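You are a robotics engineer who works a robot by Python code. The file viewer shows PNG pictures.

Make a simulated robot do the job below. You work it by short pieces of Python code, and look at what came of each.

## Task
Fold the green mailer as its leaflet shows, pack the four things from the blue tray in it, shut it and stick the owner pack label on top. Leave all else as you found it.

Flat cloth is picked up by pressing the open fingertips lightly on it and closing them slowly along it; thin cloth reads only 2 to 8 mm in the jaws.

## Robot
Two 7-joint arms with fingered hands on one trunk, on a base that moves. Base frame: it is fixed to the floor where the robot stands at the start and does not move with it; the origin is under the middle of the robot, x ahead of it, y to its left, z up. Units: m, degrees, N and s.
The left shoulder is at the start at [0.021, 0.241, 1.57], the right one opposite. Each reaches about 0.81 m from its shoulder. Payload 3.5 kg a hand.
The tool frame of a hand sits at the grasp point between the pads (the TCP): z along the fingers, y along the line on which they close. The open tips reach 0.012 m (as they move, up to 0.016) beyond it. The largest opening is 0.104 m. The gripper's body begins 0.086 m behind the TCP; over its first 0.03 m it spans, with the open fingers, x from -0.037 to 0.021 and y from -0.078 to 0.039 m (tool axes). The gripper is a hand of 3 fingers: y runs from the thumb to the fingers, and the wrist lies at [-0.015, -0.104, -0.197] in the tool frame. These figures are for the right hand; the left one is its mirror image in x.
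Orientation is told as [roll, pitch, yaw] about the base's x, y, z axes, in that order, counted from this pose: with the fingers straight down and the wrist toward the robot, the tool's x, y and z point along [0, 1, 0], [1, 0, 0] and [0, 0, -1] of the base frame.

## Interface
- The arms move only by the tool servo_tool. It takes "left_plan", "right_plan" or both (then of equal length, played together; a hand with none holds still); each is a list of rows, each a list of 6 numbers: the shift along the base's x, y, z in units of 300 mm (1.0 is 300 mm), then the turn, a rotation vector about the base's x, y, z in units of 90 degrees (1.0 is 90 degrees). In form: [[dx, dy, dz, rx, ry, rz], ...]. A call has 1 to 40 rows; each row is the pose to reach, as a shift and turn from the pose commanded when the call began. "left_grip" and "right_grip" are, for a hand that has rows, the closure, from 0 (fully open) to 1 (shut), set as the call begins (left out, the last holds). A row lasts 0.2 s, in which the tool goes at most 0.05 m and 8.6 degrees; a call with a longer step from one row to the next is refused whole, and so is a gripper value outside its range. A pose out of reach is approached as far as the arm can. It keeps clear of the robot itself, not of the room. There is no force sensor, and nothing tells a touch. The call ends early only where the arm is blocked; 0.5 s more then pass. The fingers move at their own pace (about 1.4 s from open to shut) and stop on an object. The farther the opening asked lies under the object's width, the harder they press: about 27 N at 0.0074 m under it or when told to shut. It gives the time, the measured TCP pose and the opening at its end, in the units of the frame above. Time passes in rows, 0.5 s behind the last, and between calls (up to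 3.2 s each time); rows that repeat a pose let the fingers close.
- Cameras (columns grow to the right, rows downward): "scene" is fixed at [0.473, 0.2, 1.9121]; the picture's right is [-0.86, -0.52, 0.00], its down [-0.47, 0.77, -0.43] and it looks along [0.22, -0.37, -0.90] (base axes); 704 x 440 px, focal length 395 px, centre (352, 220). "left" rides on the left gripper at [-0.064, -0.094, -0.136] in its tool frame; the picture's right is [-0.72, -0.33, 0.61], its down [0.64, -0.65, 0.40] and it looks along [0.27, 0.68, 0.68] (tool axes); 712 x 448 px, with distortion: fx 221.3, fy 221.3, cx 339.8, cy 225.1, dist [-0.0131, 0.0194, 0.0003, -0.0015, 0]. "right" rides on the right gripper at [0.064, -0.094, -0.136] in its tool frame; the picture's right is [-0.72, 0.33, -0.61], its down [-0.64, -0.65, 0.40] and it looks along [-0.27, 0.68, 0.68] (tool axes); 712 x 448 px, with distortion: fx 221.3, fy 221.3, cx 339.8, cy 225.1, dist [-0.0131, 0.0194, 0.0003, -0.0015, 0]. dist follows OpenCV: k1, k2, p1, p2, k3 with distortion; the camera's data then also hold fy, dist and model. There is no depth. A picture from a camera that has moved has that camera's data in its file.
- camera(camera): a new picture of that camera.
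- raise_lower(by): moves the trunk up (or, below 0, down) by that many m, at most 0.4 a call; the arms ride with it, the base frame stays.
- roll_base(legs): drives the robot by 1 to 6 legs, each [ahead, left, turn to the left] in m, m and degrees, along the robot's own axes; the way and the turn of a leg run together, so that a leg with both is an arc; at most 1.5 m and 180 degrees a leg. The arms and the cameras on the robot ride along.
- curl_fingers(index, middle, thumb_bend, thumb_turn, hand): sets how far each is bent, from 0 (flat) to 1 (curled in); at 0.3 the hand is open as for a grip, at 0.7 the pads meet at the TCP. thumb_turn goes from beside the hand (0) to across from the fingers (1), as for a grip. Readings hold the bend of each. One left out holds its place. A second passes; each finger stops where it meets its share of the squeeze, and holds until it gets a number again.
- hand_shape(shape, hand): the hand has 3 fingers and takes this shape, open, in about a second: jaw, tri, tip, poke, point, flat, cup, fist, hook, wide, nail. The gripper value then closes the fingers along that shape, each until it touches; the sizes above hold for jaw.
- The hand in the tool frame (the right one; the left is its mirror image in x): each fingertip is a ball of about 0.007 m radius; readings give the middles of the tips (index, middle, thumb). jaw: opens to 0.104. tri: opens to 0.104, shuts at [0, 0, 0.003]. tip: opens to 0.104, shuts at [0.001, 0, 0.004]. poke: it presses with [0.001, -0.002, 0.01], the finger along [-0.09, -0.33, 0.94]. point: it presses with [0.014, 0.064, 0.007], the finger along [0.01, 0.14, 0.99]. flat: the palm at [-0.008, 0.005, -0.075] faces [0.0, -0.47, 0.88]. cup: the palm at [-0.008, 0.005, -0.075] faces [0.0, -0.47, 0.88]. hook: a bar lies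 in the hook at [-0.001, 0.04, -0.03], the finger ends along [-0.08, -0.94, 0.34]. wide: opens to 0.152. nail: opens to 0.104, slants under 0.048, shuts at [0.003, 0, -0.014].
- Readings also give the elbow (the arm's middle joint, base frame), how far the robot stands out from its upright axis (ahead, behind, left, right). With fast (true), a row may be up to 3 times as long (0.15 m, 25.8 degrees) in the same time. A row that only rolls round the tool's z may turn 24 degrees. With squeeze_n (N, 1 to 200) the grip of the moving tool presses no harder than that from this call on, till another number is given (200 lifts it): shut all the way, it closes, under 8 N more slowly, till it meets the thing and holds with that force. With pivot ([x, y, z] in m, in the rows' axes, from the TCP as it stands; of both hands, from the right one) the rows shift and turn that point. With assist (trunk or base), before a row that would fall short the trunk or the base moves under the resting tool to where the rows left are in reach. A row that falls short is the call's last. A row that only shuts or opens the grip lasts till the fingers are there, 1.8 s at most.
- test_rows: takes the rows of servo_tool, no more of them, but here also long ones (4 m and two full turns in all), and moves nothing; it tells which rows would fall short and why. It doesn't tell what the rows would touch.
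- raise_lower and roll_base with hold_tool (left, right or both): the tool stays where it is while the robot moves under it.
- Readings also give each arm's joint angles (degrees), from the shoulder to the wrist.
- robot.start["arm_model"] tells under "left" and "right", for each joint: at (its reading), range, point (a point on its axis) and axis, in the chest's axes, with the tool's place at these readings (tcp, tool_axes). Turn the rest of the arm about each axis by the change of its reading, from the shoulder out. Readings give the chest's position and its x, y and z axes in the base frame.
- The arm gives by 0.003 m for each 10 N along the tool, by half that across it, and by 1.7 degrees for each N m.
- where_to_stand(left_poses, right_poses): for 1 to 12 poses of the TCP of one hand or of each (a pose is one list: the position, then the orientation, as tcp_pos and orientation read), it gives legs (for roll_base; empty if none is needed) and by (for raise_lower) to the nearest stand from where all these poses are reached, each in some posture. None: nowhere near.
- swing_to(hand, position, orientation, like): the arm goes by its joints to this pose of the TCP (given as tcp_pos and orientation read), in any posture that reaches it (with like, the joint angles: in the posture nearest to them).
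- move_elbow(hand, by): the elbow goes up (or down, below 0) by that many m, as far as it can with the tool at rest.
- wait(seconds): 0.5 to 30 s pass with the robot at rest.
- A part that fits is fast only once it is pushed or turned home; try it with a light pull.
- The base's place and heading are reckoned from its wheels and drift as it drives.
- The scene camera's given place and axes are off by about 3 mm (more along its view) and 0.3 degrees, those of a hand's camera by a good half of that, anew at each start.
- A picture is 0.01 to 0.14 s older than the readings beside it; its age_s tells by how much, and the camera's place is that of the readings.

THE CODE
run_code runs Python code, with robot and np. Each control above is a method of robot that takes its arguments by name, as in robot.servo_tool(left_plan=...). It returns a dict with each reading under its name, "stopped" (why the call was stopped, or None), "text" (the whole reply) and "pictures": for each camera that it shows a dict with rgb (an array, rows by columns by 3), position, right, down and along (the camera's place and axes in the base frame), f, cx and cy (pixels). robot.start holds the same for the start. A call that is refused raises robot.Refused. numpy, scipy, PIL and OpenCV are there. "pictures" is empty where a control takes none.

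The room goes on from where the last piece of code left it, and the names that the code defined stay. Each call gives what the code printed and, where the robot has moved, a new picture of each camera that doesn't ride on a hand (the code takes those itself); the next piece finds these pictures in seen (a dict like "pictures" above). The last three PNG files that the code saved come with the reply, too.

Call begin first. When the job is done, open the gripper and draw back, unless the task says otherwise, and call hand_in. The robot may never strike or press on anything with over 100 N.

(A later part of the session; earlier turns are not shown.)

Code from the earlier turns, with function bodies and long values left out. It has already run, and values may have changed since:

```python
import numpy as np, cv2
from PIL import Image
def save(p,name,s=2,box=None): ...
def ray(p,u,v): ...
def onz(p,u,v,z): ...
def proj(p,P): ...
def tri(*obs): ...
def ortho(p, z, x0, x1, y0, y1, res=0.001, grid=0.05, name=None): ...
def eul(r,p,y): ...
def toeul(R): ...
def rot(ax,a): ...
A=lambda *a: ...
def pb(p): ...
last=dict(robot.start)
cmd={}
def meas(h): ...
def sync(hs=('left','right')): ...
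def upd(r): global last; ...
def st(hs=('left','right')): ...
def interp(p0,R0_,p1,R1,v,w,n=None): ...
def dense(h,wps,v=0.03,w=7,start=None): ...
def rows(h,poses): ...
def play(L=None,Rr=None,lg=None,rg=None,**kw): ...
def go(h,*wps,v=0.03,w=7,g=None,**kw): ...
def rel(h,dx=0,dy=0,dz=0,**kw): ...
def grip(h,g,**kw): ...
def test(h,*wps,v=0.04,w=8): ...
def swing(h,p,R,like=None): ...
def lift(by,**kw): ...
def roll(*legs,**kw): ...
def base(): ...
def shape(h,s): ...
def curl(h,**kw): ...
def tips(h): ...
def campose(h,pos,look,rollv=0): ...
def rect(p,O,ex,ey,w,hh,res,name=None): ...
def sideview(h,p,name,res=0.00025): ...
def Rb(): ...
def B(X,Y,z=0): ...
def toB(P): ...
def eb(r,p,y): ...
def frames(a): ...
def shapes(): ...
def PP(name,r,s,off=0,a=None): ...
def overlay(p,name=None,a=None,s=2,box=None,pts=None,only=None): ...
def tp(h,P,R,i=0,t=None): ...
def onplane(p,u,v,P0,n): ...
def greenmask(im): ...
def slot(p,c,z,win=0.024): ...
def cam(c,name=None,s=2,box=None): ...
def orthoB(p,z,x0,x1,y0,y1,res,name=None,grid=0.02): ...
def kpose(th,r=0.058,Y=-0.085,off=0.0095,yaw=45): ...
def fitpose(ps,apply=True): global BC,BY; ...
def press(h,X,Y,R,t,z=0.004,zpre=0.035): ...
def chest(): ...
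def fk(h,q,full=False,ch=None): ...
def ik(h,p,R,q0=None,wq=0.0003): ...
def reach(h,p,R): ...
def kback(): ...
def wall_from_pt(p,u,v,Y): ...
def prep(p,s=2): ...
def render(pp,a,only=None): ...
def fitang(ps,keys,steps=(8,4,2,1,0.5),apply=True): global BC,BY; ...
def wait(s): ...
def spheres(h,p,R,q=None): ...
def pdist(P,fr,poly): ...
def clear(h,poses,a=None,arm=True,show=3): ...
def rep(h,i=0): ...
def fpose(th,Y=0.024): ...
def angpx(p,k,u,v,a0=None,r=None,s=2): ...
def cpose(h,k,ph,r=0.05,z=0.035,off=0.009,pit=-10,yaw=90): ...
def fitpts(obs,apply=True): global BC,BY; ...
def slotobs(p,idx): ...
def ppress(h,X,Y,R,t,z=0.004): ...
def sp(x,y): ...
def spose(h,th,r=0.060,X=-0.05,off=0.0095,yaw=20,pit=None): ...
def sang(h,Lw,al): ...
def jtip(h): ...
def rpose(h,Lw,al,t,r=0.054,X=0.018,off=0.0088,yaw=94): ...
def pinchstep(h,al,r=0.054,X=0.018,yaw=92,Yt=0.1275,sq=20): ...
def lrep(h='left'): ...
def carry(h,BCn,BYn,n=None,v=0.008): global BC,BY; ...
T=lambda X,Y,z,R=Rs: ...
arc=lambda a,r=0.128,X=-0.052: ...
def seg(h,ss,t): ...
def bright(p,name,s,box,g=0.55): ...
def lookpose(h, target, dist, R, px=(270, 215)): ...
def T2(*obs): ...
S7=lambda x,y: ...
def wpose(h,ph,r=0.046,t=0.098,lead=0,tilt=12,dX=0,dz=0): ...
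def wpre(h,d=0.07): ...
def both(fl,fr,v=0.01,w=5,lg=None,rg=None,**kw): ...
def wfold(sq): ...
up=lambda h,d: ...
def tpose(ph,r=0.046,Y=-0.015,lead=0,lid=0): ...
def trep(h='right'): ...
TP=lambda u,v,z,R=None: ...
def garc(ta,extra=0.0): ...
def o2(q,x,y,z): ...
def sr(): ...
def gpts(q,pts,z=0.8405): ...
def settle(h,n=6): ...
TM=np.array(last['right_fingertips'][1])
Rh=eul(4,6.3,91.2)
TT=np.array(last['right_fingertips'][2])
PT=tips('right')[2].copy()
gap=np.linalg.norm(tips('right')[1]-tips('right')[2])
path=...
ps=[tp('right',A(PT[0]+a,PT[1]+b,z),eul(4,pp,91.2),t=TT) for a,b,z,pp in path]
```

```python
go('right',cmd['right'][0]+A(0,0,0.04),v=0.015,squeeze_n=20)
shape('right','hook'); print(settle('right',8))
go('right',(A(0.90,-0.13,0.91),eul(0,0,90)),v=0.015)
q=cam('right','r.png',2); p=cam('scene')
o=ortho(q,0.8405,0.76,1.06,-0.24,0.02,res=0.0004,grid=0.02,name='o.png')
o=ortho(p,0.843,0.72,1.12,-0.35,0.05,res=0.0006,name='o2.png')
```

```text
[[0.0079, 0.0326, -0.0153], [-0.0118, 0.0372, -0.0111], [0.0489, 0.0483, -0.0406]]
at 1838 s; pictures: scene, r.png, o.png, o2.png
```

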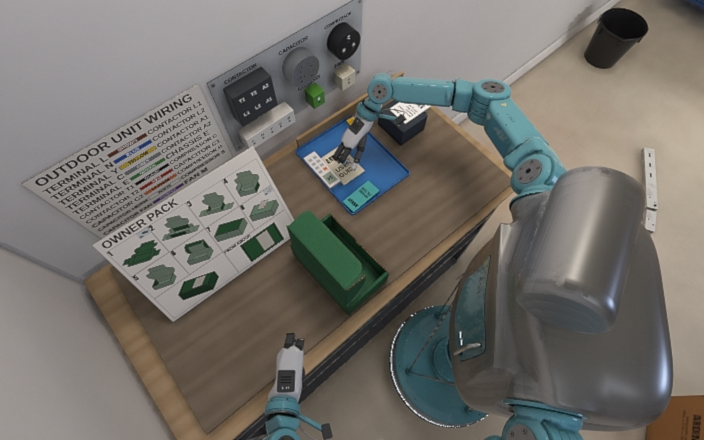

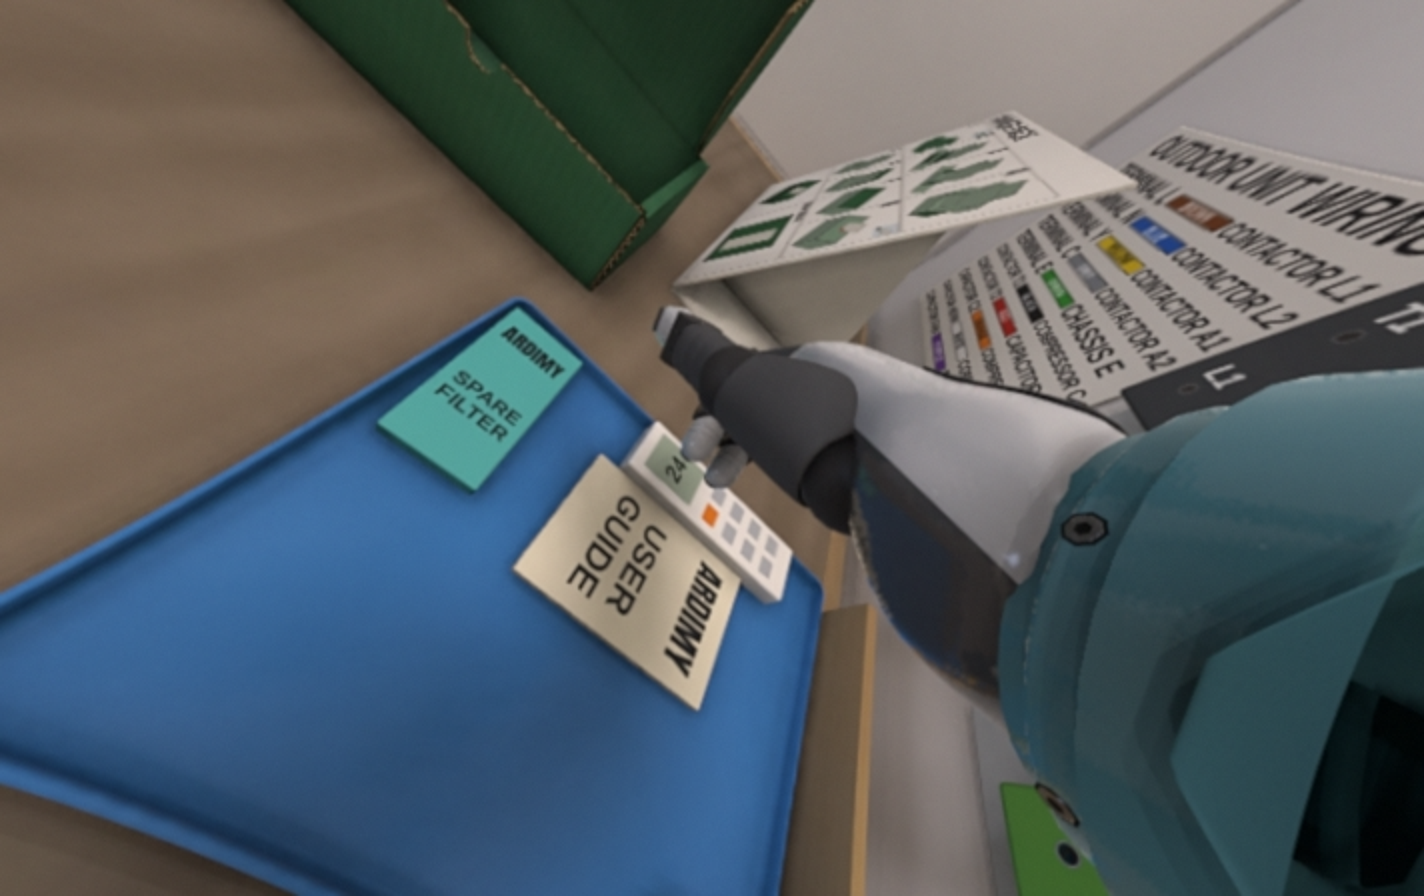

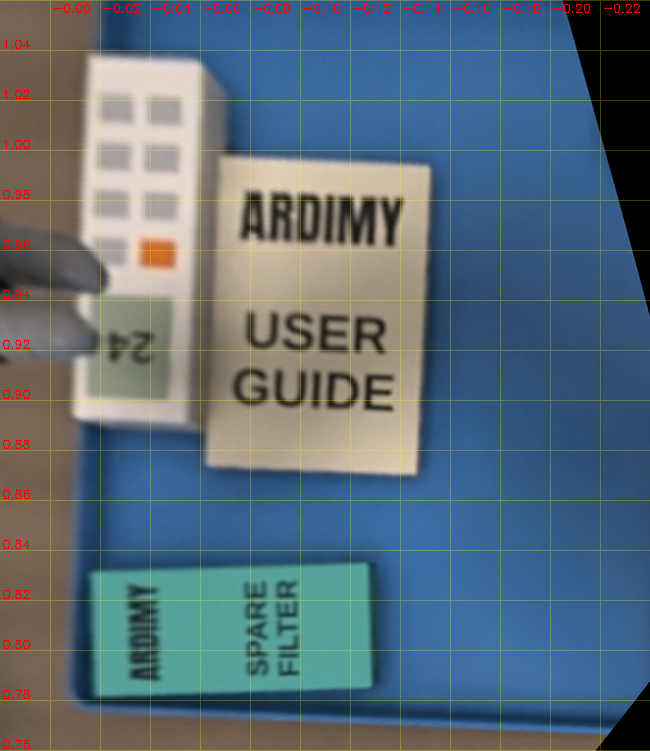

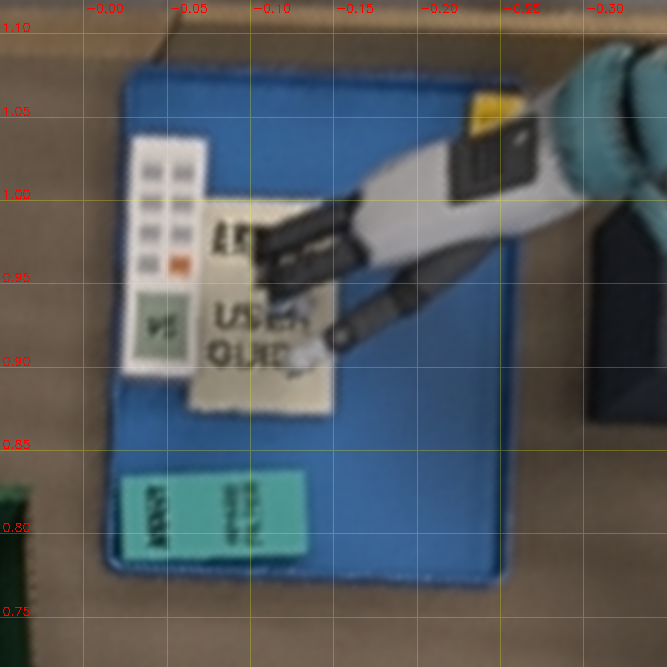

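```python
for xy in [(657,422),(622,463),(793,554),(770,601)]: print(o2(q,*xy,0.853))
shape('right','jaw'); print(settle('right',8))
Rr_=eul(0,0,87.5)
go('right',(A(0.955,-0.043,0.895),Rr_),v=0.015,g=0.3); print(settle('right')); sr(); print(reach('right',*cmd['right']))
q=cam('right','r.png',2)
```

```text
[ 0.8901 -0.0236  0.853 ]
[ 0.8848 -0.0679  0.853 ]
[ 1.0273 -0.03    0.853 ]
[ 1.0153 -0.0756  0.853 ]
[[0.0057, 0.057, 0.0029], [-0.0107, 0.0586, 0.0039], [0.0001, -0.0586, 0.0015]]
[[0.0063, 0.0428, 0.004], [-0.011, 0.0433, 0.0031], [0.0003, -0.0442, 0.0034]]
err [-0.8  0.1 -0.3] [ 0.1  0.2 87.9] [[0.9494, 0.0001, 0.8906], [0.9668, -0.0, 0.8914], [0.9523, -0.087, 0.8915]] [[0.0063, 0.0428, 0.004], [-0.011, 0.0433, 0.0031], [0.0003, -0.0442, 0.0034]] [0.42, 0.42, 0.42, 0.99]
0.544
at 1843 s; pictures: scene, r.png
```

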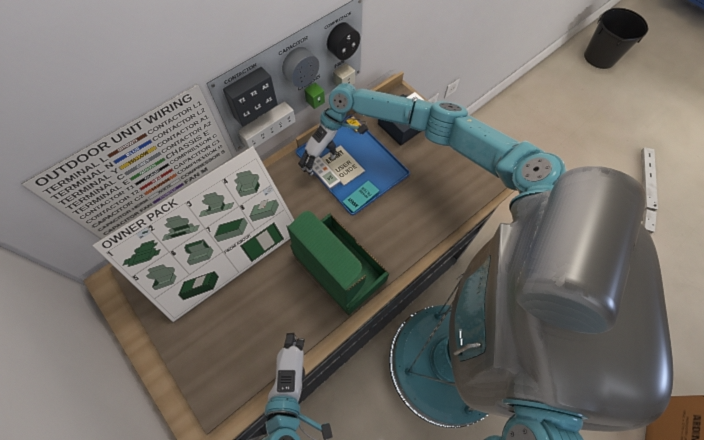

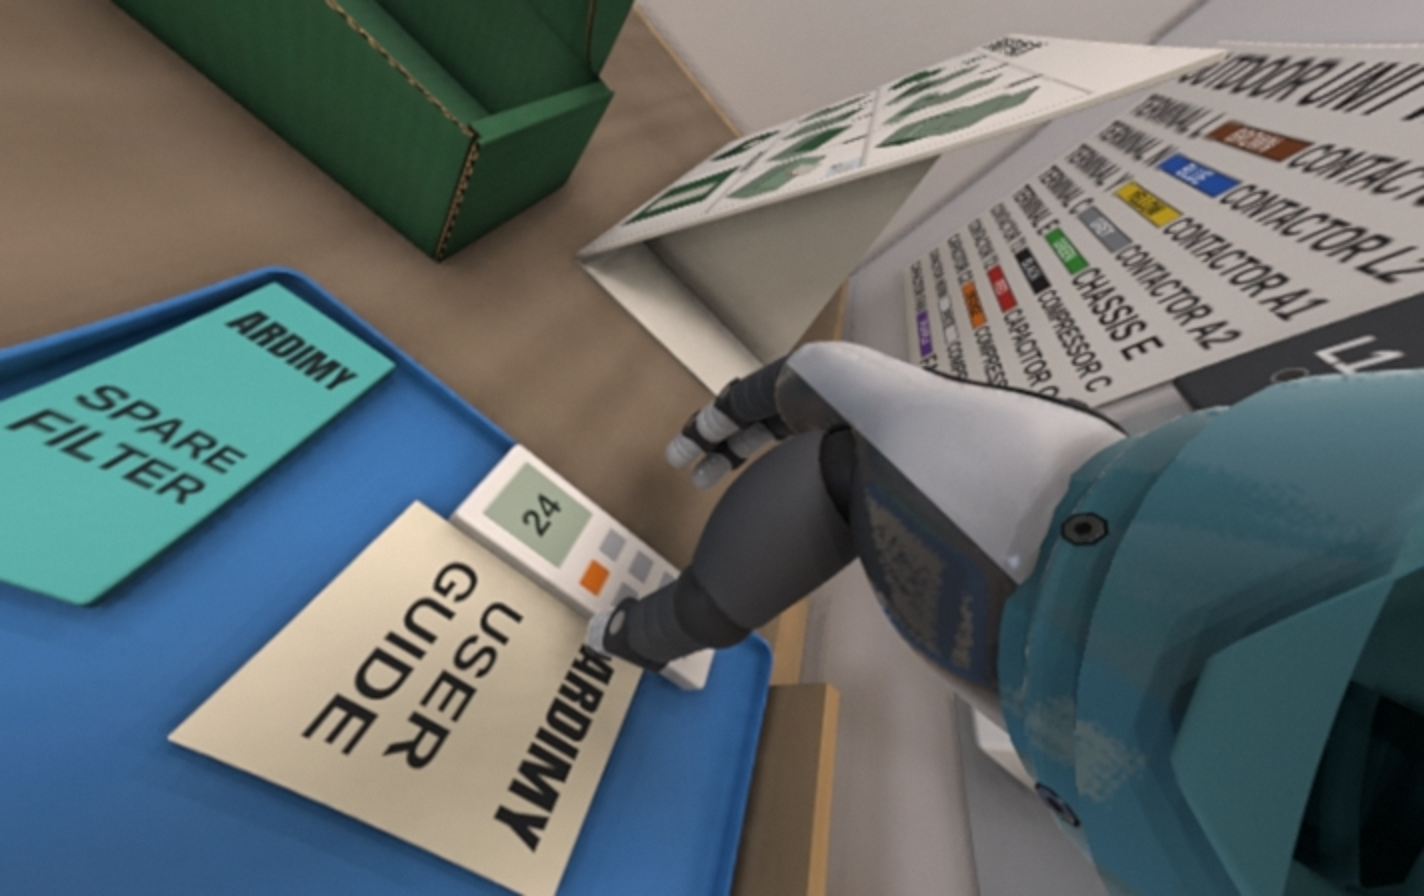

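```python
go('right',(A(0.954,-0.046,0.868),Rr_),v=0.012,g=0.4); settle('right')
go('right',(A(0.954,-0.046,0.8525),Rr_),v=0.004); sr()
grip('right',1.0,squeeze_n=12); settle('right'); sr(); print(last['right_grip_width'])
go('right',cmd['right'][0]+A(0,0,0.015),v=0.005); sr(); print(last['right_grip_width'])
q=cam('right','r.png',2)
```

```text
err [ 0.2 -0.8  0.1] [ 0.1  0.2 87.9] [[0.9496, -0.0084, 0.8483], [0.9664, -0.0097, 0.8478], [0.9528, -0.0862, 0.8498]] [[0.006, 0.0383, 0.0042], [-0.0108, 0.0376, 0.0046], [0.0, -0.0394, 0.0029]] [0.46, 0.46, 0.46, 1.0]
err [ 0.4 -0.3  2.2] [-0.1 -0.1 87.7] [[0.9495, -0.0208, 0.8508], [0.9659, -0.0209, 0.8524], [0.9537, -0.0739, 0.8517]] [[0.006, 0.0252, 0.0039], [-0.0104, 0.0258, 0.0024], [-0.0004, -0.0277, 0.003]] [0.56, 0.56, 0.53, 1.0]
0.0404
err [ 0.2  0.2 -2.4] [-0.1  0.1 87.7] [[0.9487, -0.0195, 0.8607], [0.9652, -0.0217, 0.8625], [0.9531, -0.0743, 0.8623]] [[0.0065, 0.0261, 0.0043], [-0.01, 0.0245, 0.0026], [-0.0001, -0.0285, 0.0028]] [0.56, 0.56, 0.53, 1.0]
0.0394
at 1850 s; pictures: scene, r.png
```

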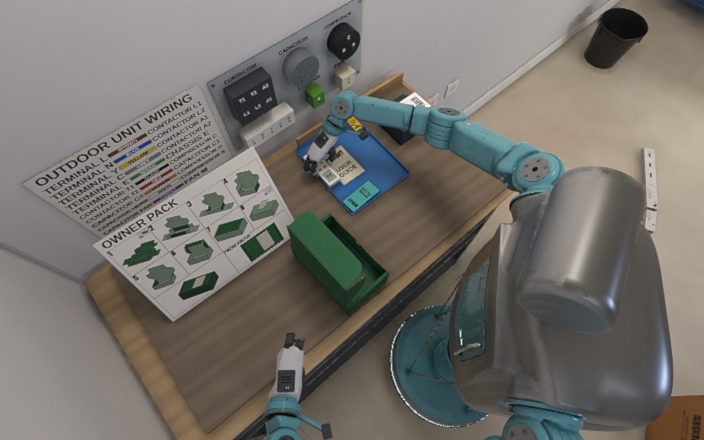

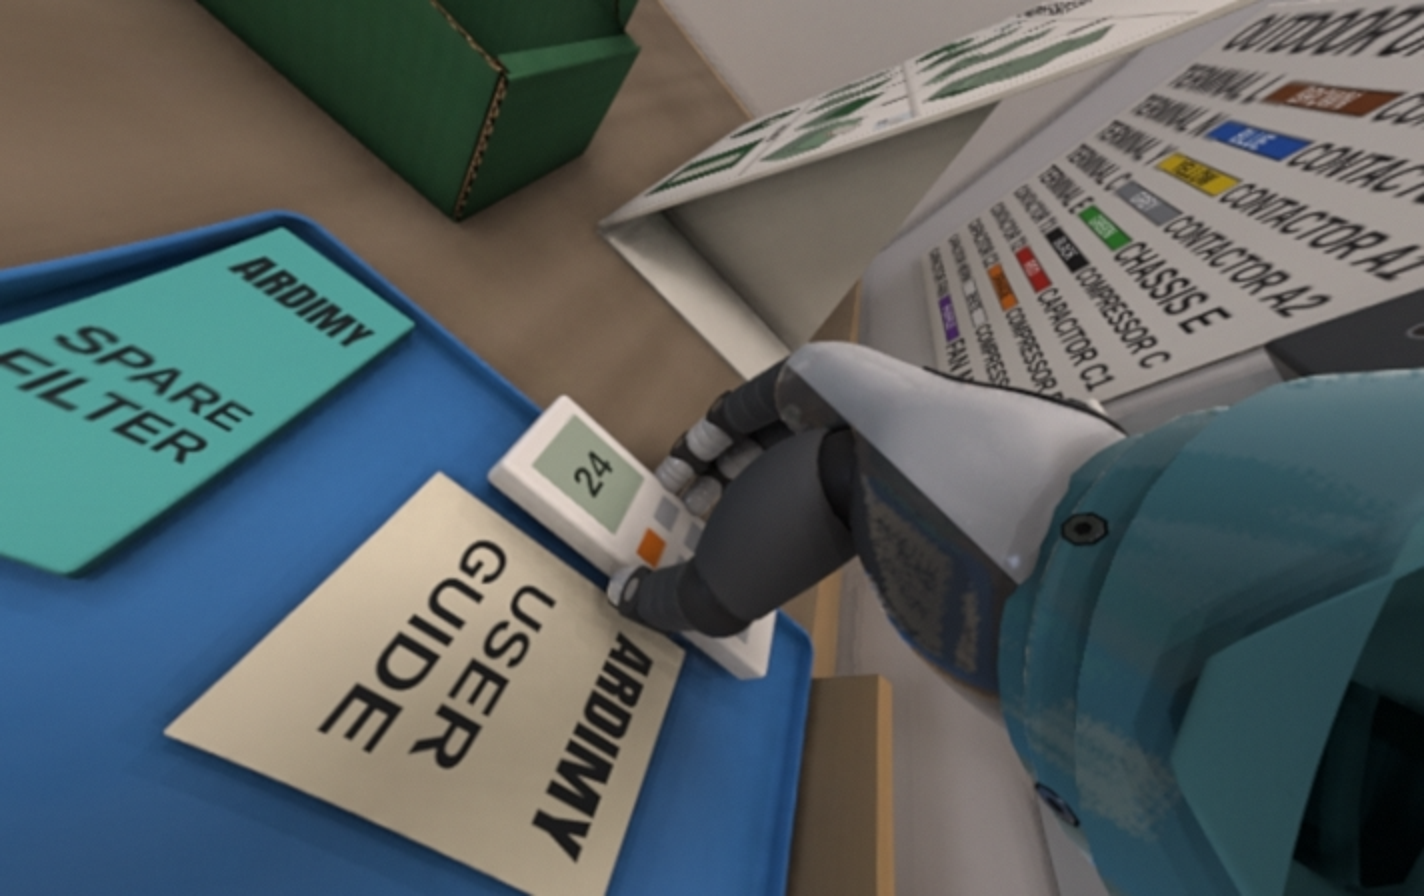

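```python
go('right',A(0.954,-0.046,0.872),A(0.922,-0.202,0.872),A(0.922,-0.202,0.860),v=0.025); print(last['right_grip_width'])
go('right',A(0.922,-0.202,0.8535),v=0.003); sr()
grip('right',0.4); settle('right')
go('right',A(0.922,-0.202,0.875),A(0.915,-0.135,0.90),v=0.012)
q=cam('right','r.png',2); p=cam('scene')
o=ortho(q,0.8405,0.76,1.06,-0.26,0.02,res=0.0004,grid=0.02,name='o.png')
o=ortho(p,0.853,0.72,1.12,-0.35,0.05,res=0.0006,name='o2.png')
```

```text
0.0385
err [0.4 0.7 1.9] [-0.1 -0.1 87.7] [[0.9169, -0.1749, 0.8511], [0.9343, -0.1761, 0.8533], [0.9203, -0.228, 0.8527]] [[0.0065, 0.0261, 0.0043], [-0.0109, 0.0256, 0.0022], [0.001, -0.0268, 0.0027]] [0.56, 0.56, 0.55, 1.0]
at 1858 s; pictures: scene, r.png, o.png, o2.png
```

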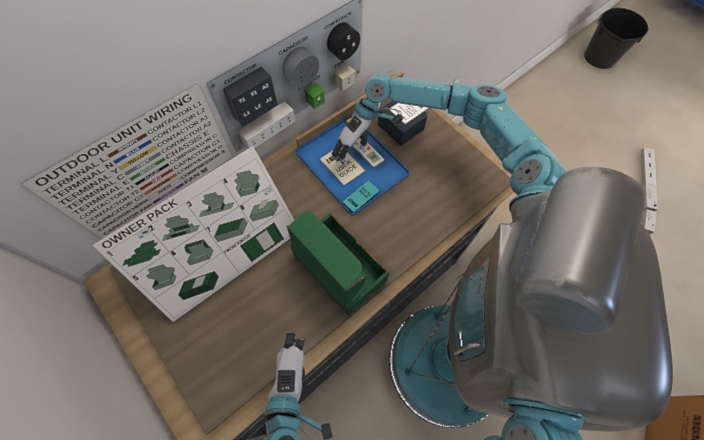

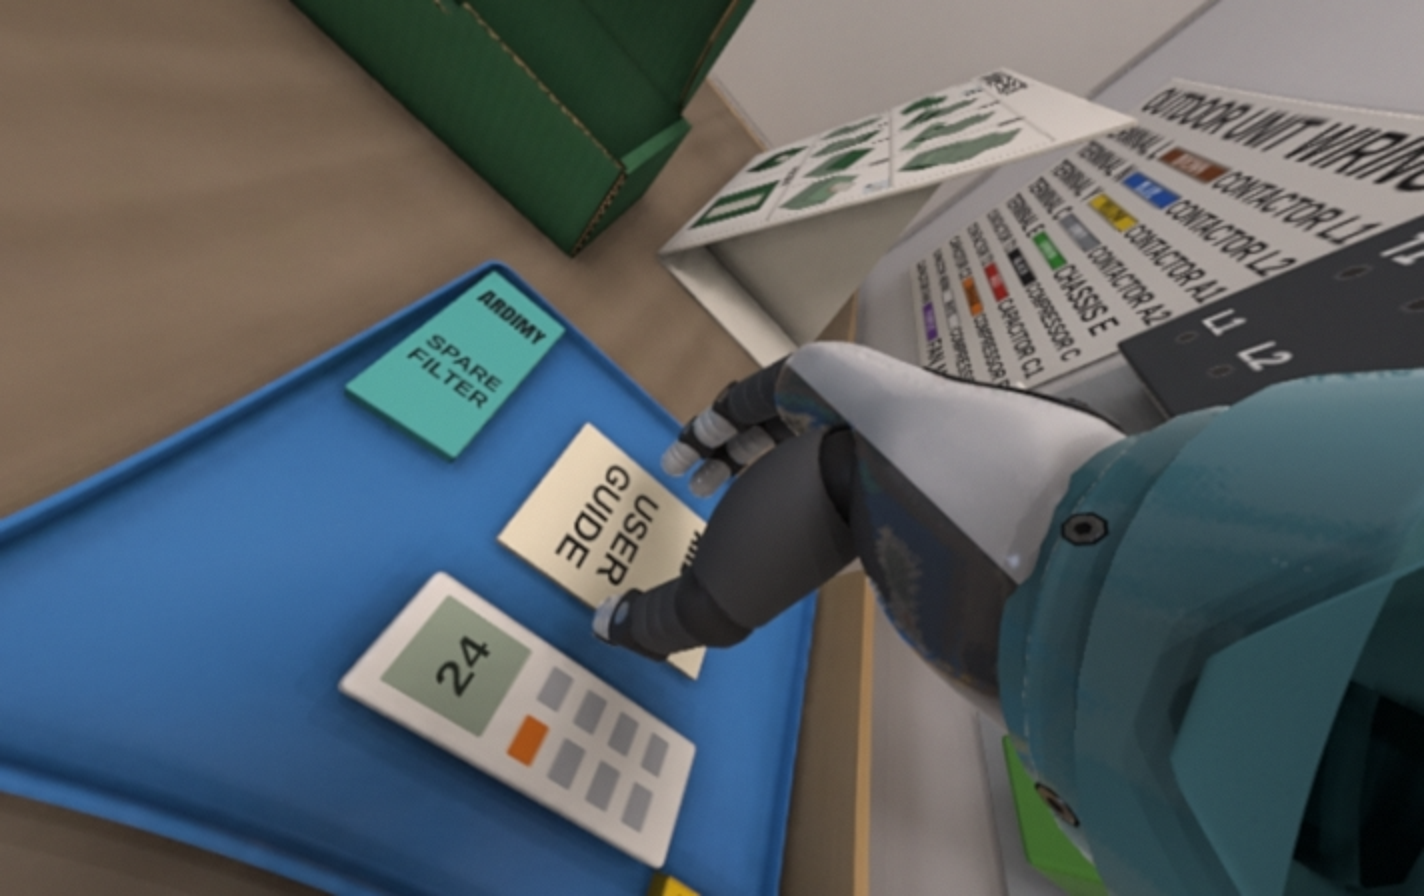

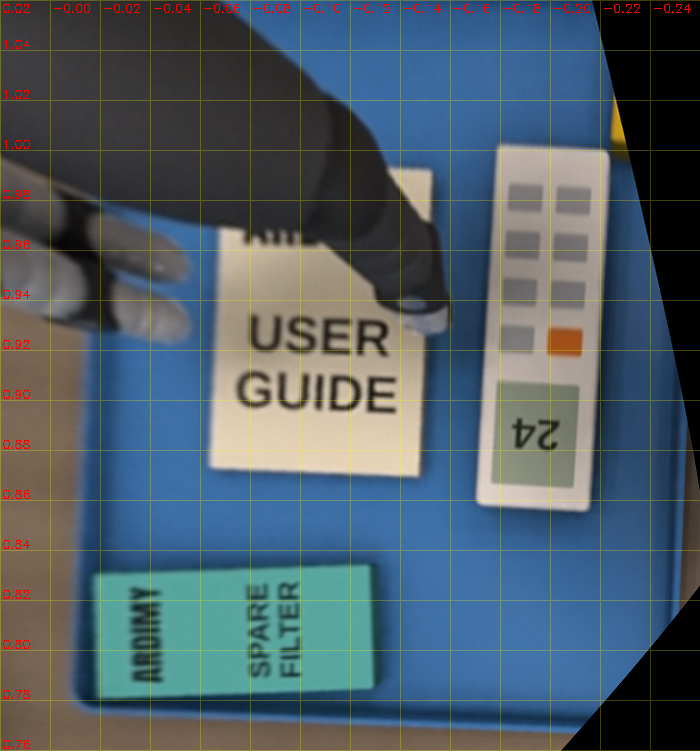

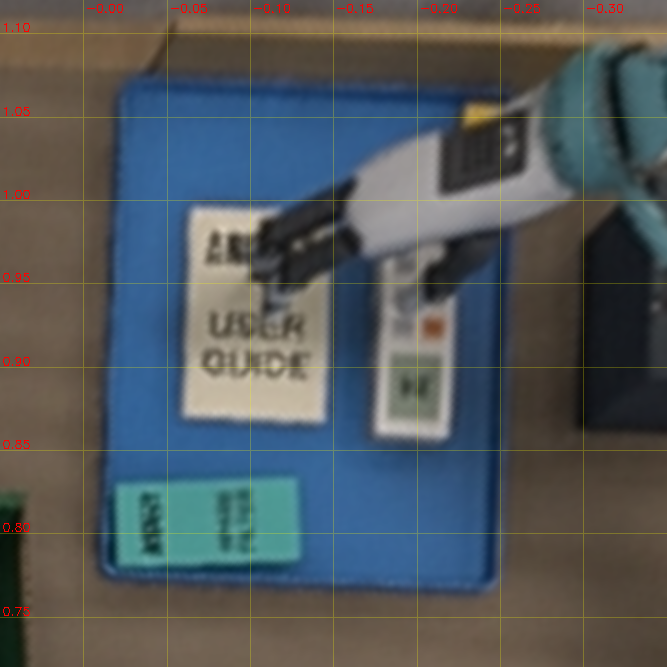

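```python
go('right',(A(0.925,-0.095,0.90),eul(4,6,91.2)),v=0.015,squeeze_n=40)
shape('right','hook'); print(settle('right',8))
for i in range(2): curl('right',thumb_turn=1.0,thumb_bend=0.21)
print(settle('right',10))
curl('right',thumb_turn=1.0,thumb_bend=0.21); print(settle('right',10))
TM=np.array(last['right_fingertips'][1]); TT=np.array(last['right_fingertips'][2])
d=TM-TT; print(d, np.degrees(np.arctan2(-d[2],d[1])), np.degrees(np.arctan2(-d[0],d[1])))
Rh=eul(4,5.8,91.5)
go('right',tp('right',(0.935,-0.056,0.862),Rh,t=TM),v=0.01,squeeze_n=6); sr()
q=cam('right','r.png',2)
```

```text
[[0.0077, 0.0329, -0.0165], [-0.0109, 0.0373, -0.0099], [0.05, 0.0481, -0.0416]]
[[0.0077, 0.0329, -0.0165], [-0.0109, 0.0373, -0.0099], [-0.0004, -0.0664, -0.0011]]
[[0.0077, 0.0329, -0.0165], [-0.0109, 0.0373, -0.0099], [-0.0004, -0.0664, -0.0011]]
[-0.0105  0.1037 -0.0088] 4.8505088289837115 5.781700034995165
err [ 0.6 -0.4 -1.3] [ 4.   6.  91.6] [[0.9176, -0.0605, 0.8689], [0.9355, -0.0564, 0.8606], [0.9263, -0.1603, 0.8636]] [[0.0077, 0.0329, -0.0165], [-0.0109, 0.0373, -0.0099], [0.0007, -0.0661, -0.0013]] [0.59, 0.52, 0.36, 0.97]
at 1869 s; pictures: scene, r.png
```

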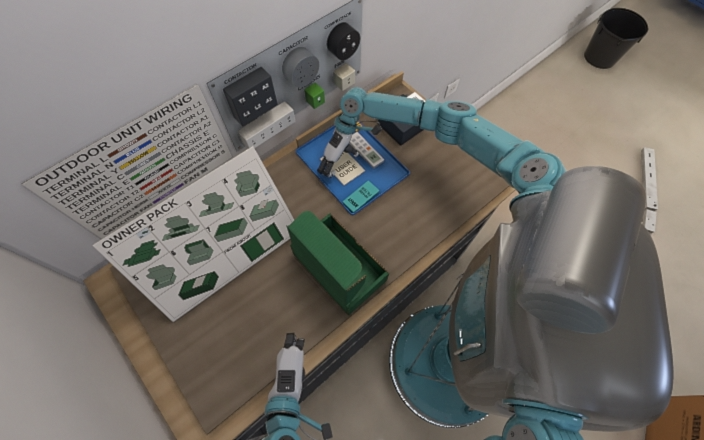

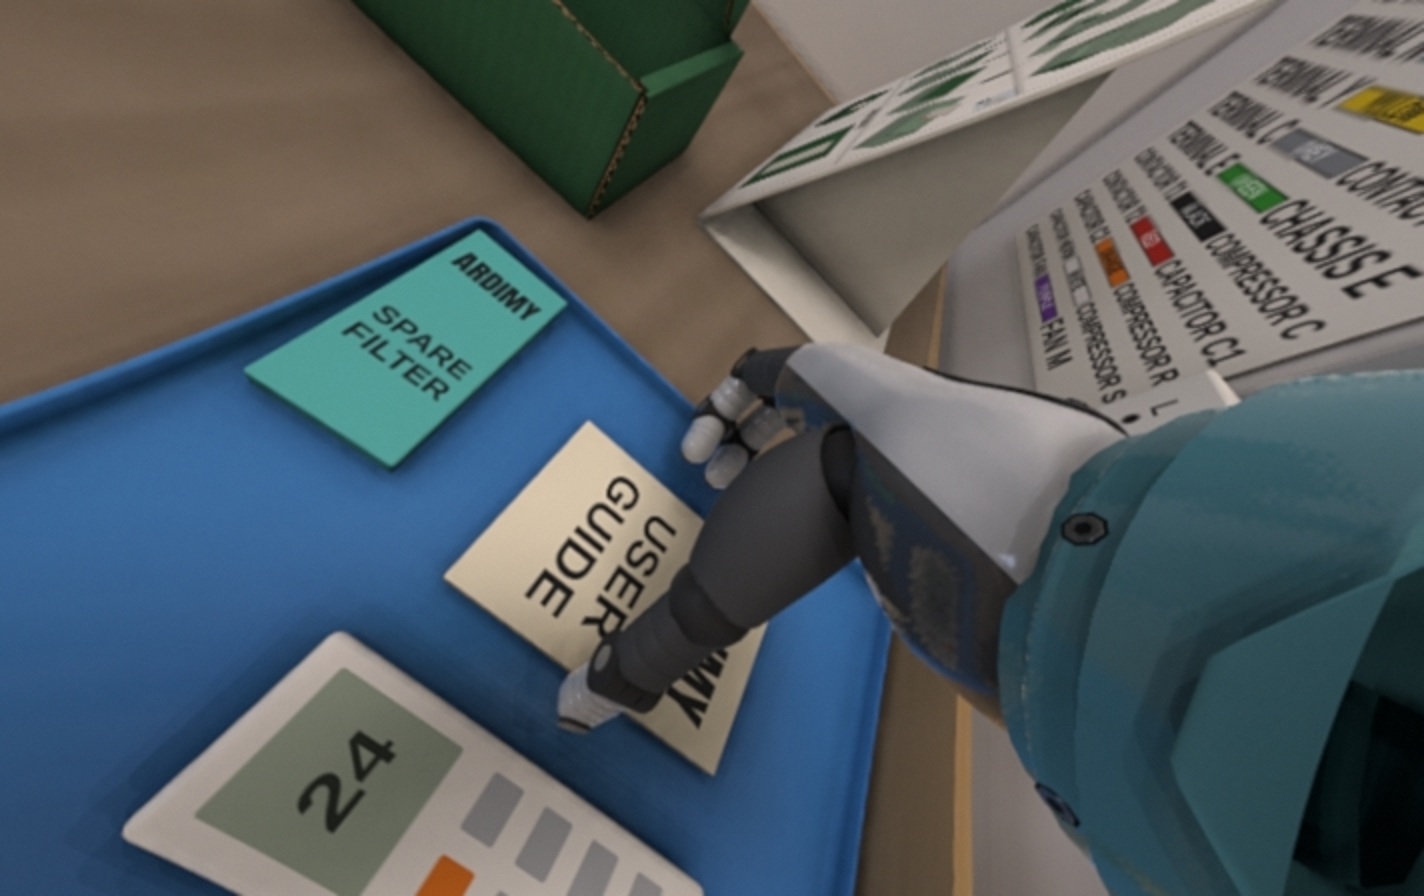

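```python
cs=[o2(q,*xy,0.8405) for xy in [(588,422),(444,578),(713,775)]]; print(cs, (cs[0]+cs[2])/2)
Rh=eul(4,5.0,93.3); uc=(cs[0]+cs[2])[0]/2
go('right',tp('right',(uc+0.002,-0.056,0.8445),Rh,t=TM),v=0.004); sr()
curl('right',thumb_bend=0.26); settle('right'); sr()
Rh=eul(4,5.9,93.3)
go('right',tp('right',(uc+0.002,-0.0575,0.8410),Rh,t=TM),v=0.002); sr()
curl('right',thumb_bend=0.35); upd(robot.wait(seconds=1.0)); sr()
print('gap',np.linalg.norm(tips('right')[1]-tips('right')[2]))
q0=cam('right','r0.png',3,(200,150,420,400))
```

```text
[array([ 0.8735, -0.0658,  0.8405]), array([ 0.8702, -0.1482,  0.8405]), array([ 0.9913, -0.1531,  0.8405])] [ 0.9324  -0.10945  0.8405 ]
err [-0.8 -0.6  0.2] [ 4.   5.2 93.2] [[0.9158, -0.0612, 0.8528], [0.9336, -0.0566, 0.8446], [0.9271, -0.1597, 0.8458]] [[0.0077, 0.0329, -0.0165], [-0.0109, 0.0373, -0.0099], [0.0008, -0.065, -0.001]] [0.59, 0.52, 0.25, 0.97]
err [-0.9 -0.6  0.3] [ 4.   5.2 93.2] [[0.9157, -0.0613, 0.8529], [0.9336, -0.0566, 0.8447], [0.9265, -0.1551, 0.8437]] [[0.0077, 0.0329, -0.0165], [-0.0109, 0.0373, -0.0099], [0.0009, -0.0602, 0.0008]] [0.59, 0.52, 0.35, 0.97]
err [0.5 1.  1.7] [ 3.9  6.  93.3] [[0.917, -0.061, 0.851], [0.9349, -0.0573, 0.8431], [0.9281, -0.155, 0.8431]] [[0.0077, 0.0329, -0.0165], [-0.0108, 0.0364, -0.0102], [0.0009, -0.0602, 0.0008]] [0.59, 0.52, 0.35, 0.97]
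err [-0.2 -0.3  0.3] [ 3.8  6.3 93.3] [[0.9163, -0.0623, 0.8494], [0.9343, -0.0571, 0.8427], [0.9277, -0.1533, 0.8402]] [[0.0077, 0.0329, -0.0165], [-0.011, 0.0377, -0.0116], [0.0003, -0.0571, 0.0022]] [0.59, 0.51, 0.35, 0.98]
gap 0.09646330908692695
at 1878 s; pictures: scene, r0.png
```

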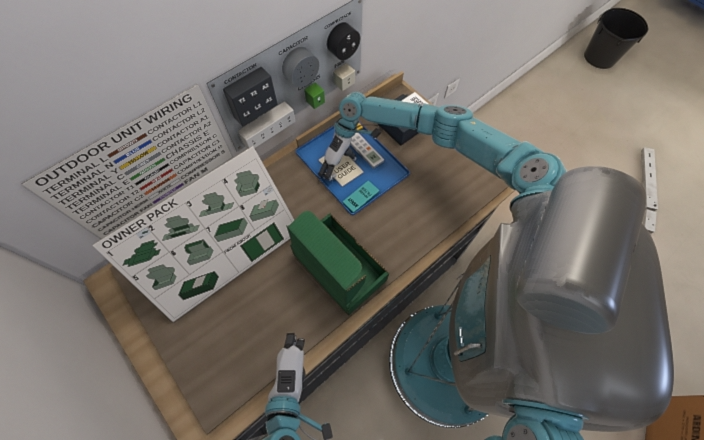

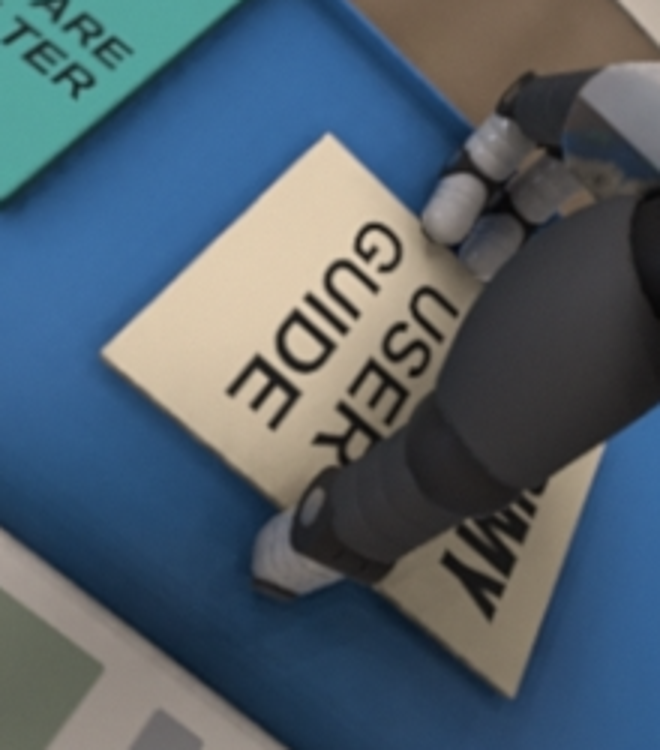

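```python
P0=cmd['right'][0].copy()
go('right',P0+A(0,0,0.006),v=0.003)
ims=[]
for i in range(4):
    q=cam('right'); ims.append(cv2.resize(q['rgb'][150:400,200:420],None,fx=2,fy=2,interpolation=cv2.INTER_CUBIC)); sr(); 
    if i<3: upd(robot.wait(seconds=1.5))
Image.fromarray(np.hstack([cv2.resize(q0['rgb'][150:400,200:420],None,fx=2,fy=2,interpolation=cv2.INTER_CUBIC)]+ims[::3])).save('m.png')
Image.fromarray(np.hstack(ims[1:3])).save('m2.png')
```

```text
err [-0.7  1.2 -1.4] [ 4.   6.1 93.3] [[0.9159, -0.0609, 0.8538], [0.9337, -0.0546, 0.8448], [0.9261, -0.1499, 0.843]] [[0.0077, 0.0329, -0.0165], [-0.011, 0.0391, -0.0094], [0.0012, -0.0549, 0.0033]] [0.59, 0.5, 0.34, 0.98]
err [-0.4  0.8 -1.2] [ 4.   6.  93.3] [[0.9161, -0.0613, 0.8541], [0.9339, -0.0539, 0.8463], [0.9278, -0.1496, 0.8428]] [[0.0077, 0.0329, -0.0165], [-0.0109, 0.04, -0.0107], [-0.0003, -0.0543, 0.0035]] [0.59, 0.49, 0.35, 0.98]
err [-0.5  0.9 -1.3] [ 4.   6.  93.3] [[0.9161, -0.0612, 0.854], [0.9338, -0.0538, 0.8462], [0.9278, -0.1495, 0.8427]] [[0.0077, 0.0329, -0.0165], [-0.0109, 0.04, -0.0107], [-0.0003, -0.0543, 0.0035]] [0.59, 0.49, 0.35, 0.98]
err [-0.5  0.9 -1.3] [ 4.   6.  93.3] [[0.9161, -0.0612, 0.854], [0.9338, -0.0538, 0.8462], [0.9278, -0.1495, 0.8427]] [[0.0077, 0.0329, -0.0165], [-0.0109, 0.04, -0.0107], [-0.0003, -0.0543, 0.0035]] [0.59, 0.49, 0.35, 0.98]
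at 1883 s; pictures: scene, m.png, m2.png
```

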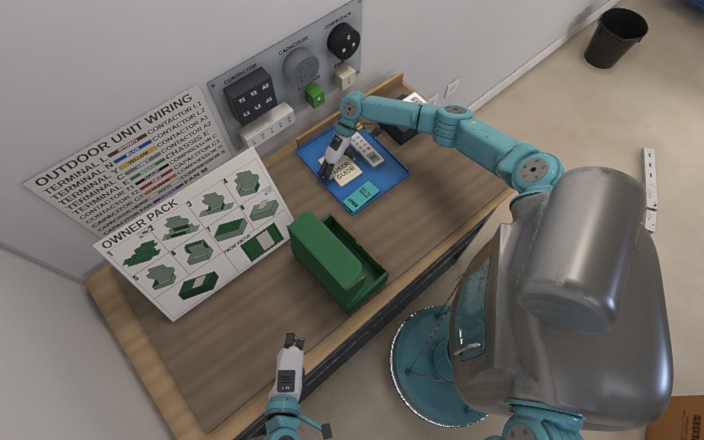

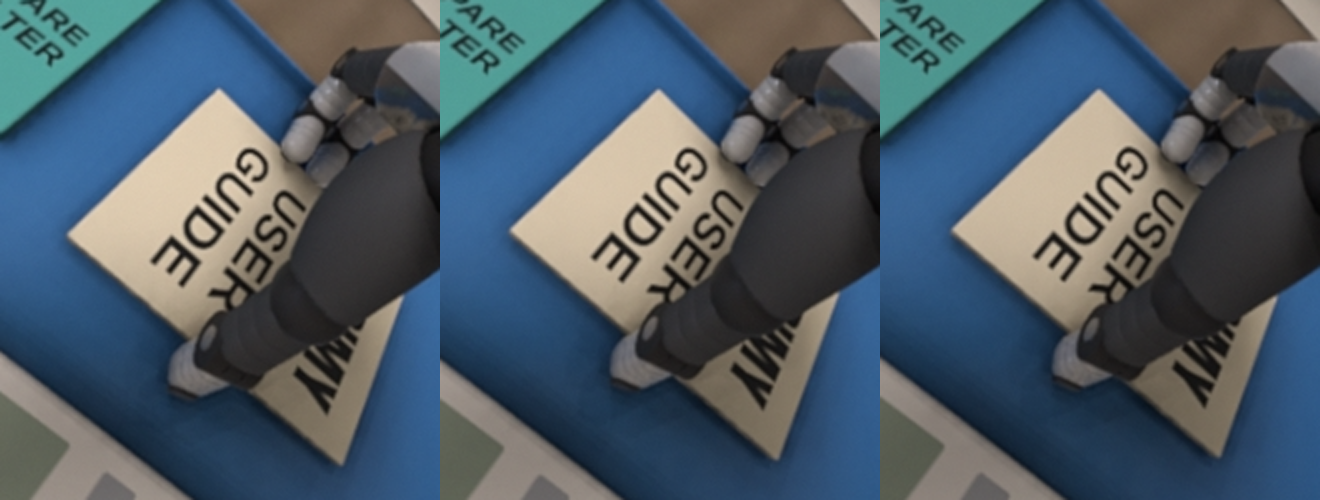

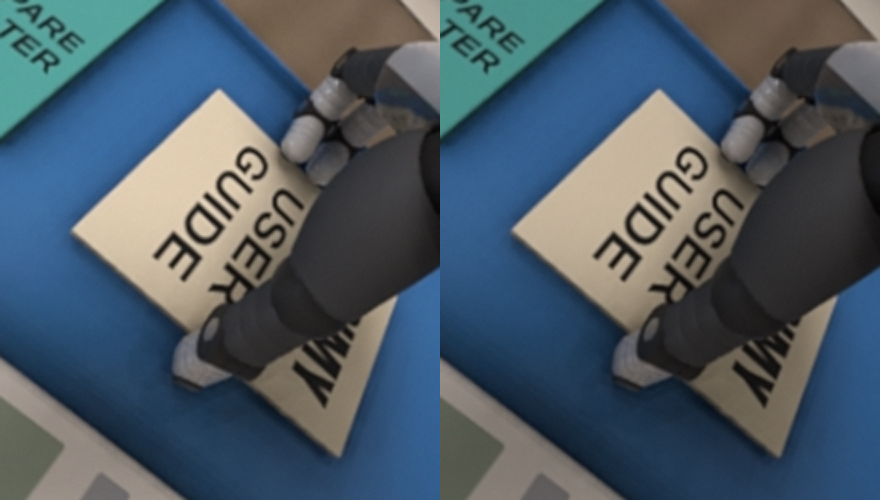

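```python
go('right',P0+A(0,0,0.018),v=0.005)
ims=[]
for i in range(2):
    q=cam('right'); ims.append(cv2.resize(q['rgb'][150:400,200:420],None,fx=3,fy=3,interpolation=cv2.INTER_CUBIC)); sr(); 
    if i<1: upd(robot.wait(seconds=1.5))
Image.fromarray(np.hstack(ims)).save('m.png')
```

```text
err [-0.9 -0.8 -0.3] [ 4.   6.  93.3] [[0.9157, -0.0629, 0.867], [0.9334, -0.0555, 0.8592], [0.9274, -0.1512, 0.8557]] [[0.0077, 0.0329, -0.0165], [-0.0109, 0.04, -0.0107], [-0.0003, -0.0543, 0.0035]] [0.59, 0.49, 0.35, 0.98]
err [-1.  -0.7 -0.5] [ 4.   6.  93.3] [[0.9155, -0.0628, 0.8668], [0.9333, -0.0554, 0.859], [0.9272, -0.1511, 0.8555]] [[0.0077, 0.0329, -0.0165], [-0.0109, 0.04, -0.0107], [-0.0003, -0.0543, 0.0035]] [0.59, 0.49, 0.35, 0.98]
at 1885 s; pictures: scene, m.png
```

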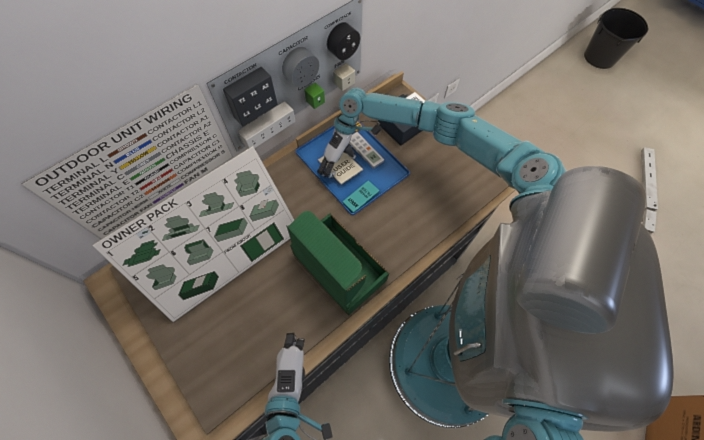

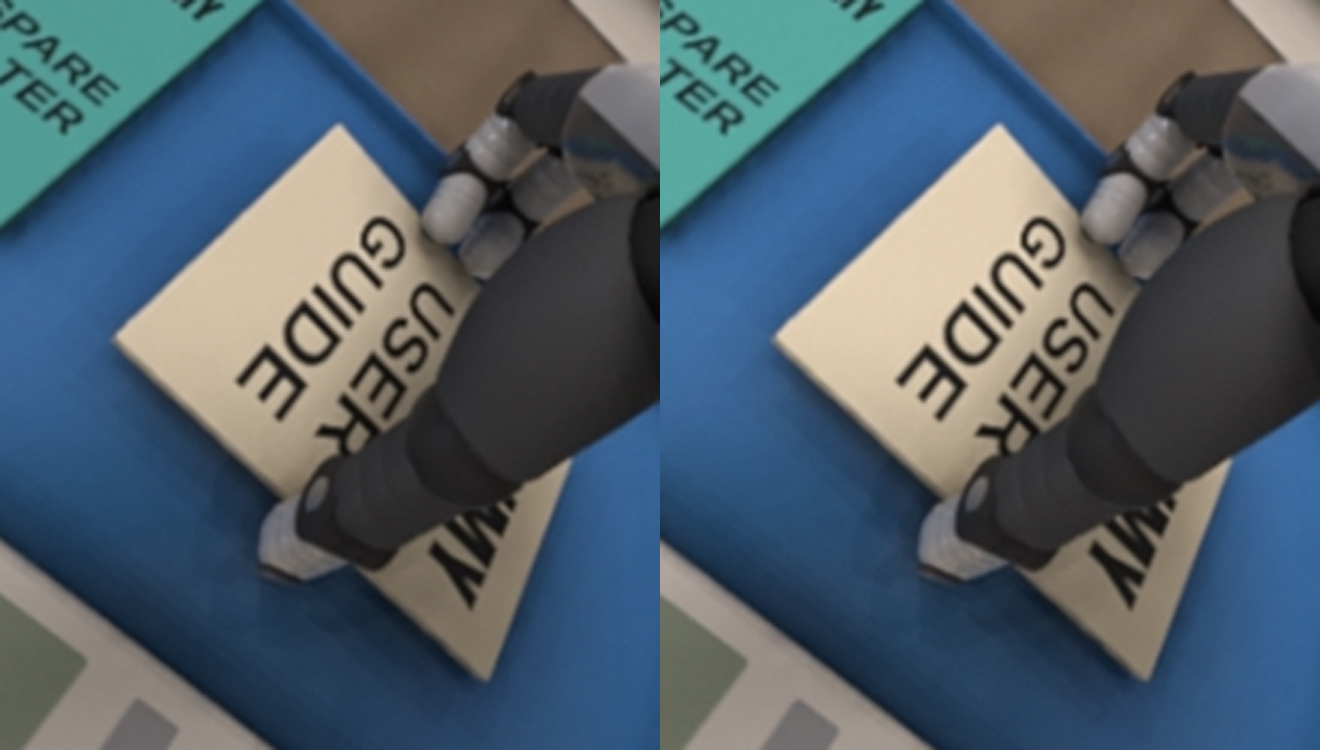

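```python
go('right',P0+A(0,0,0.038),P0+A(-0.007,-0.092,0.038),v=0.015)
go('right',P0+A(-0.007,-0.092,0.019),v=0.004); sr()
q=cam('right','r.png',2); p=cam('scene','s.png',4,(300,100,440,220))
```

```text
err [-0.1  0.1  1.8] [ 3.9  5.8 93.3] [[0.9094, -0.154, 0.8702], [0.9271, -0.1466, 0.8624], [0.9211, -0.2423, 0.8586]] [[0.0077, 0.0329, -0.0165], [-0.0109, 0.04, -0.0107], [-0.0003, -0.0543, 0.0035]] [0.59, 0.5, 0.35, 0.98]
at 1889 s; pictures: scene, r.png, s.png
```

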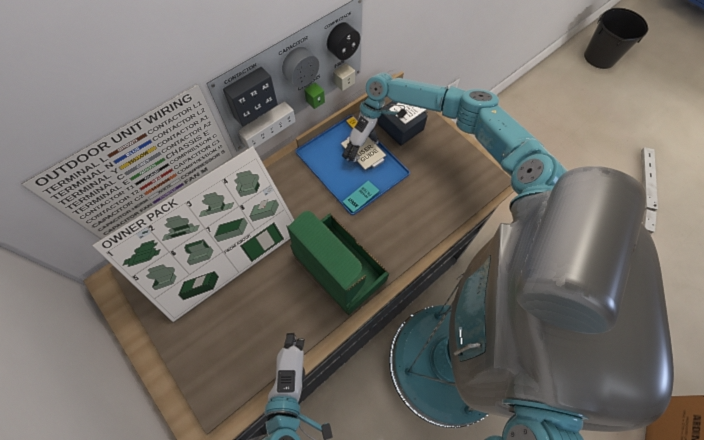

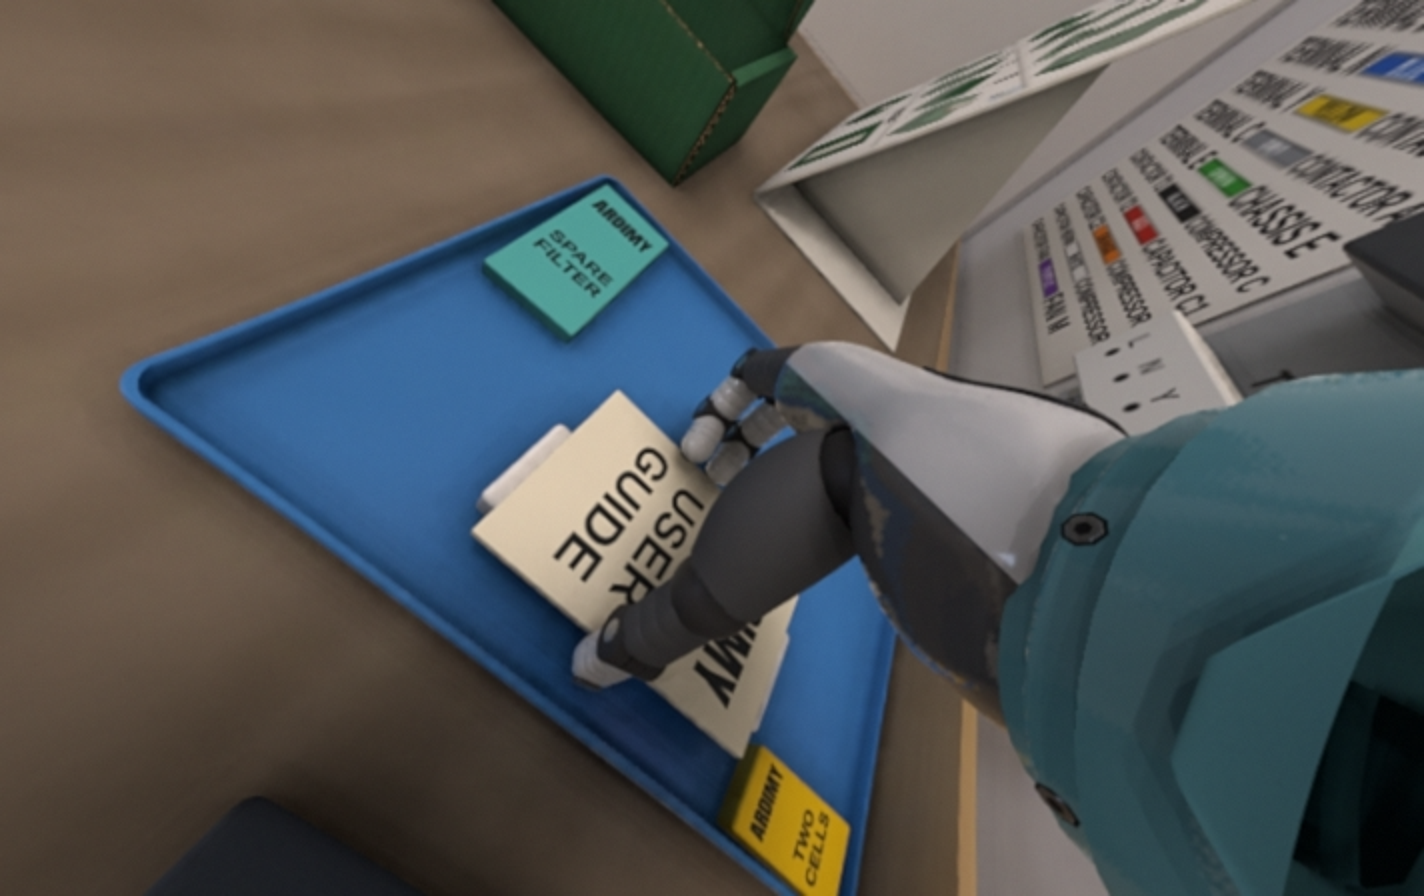

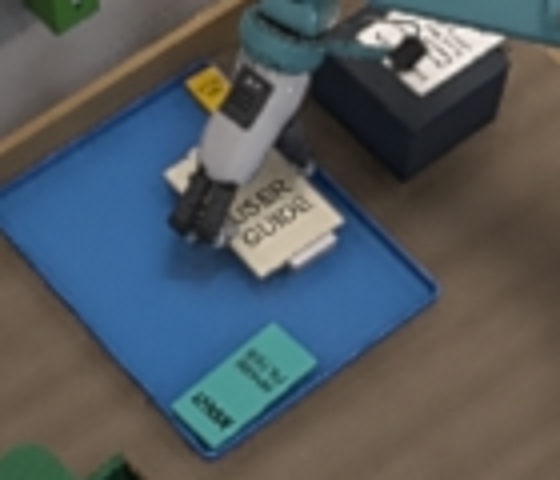

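```python
go('right',P0+A(-0.007,-0.092,0.0205),v=0.002,squeeze_n=15)
curl('right',thumb_bend=0.18); settle('right'); 
go('right',P0+A(-0.007,-0.087,0.0215),P0+A(-0.007,-0.087,0.035),P0+A(-0.007,-0.087,0.065),v=0.008)
shape('right','jaw'); print(settle('right',8))
go('right',(A(0.922,-0.196,0.895),eul(0,0,88)),v=0.01); sr()
q=cam('right','r.png',2)
o=ortho(q,0.858,0.82,1.06,-0.28,-0.1,res=0.0003,grid=0.02,name='o.png')
```

```text
[[0.0059, 0.0589, 0.0034], [-0.0114, 0.0588, 0.0051], [-0.0003, -0.0593, 0.0019]]
err [-0.1 -0.6  0.6] [ 0.   0.1 88.1] [[0.918, -0.1375, 0.8921], [0.9353, -0.1382, 0.8904], [0.9203, -0.2559, 0.8938]] [[0.0059, 0.0589, 0.0034], [-0.0114, 0.0588, 0.0051], [-0.0003, -0.0593, 0.0019]] [0.3, 0.3, 0.34, 0.97]
at 1897 s; pictures: scene, r.png, o.png
```

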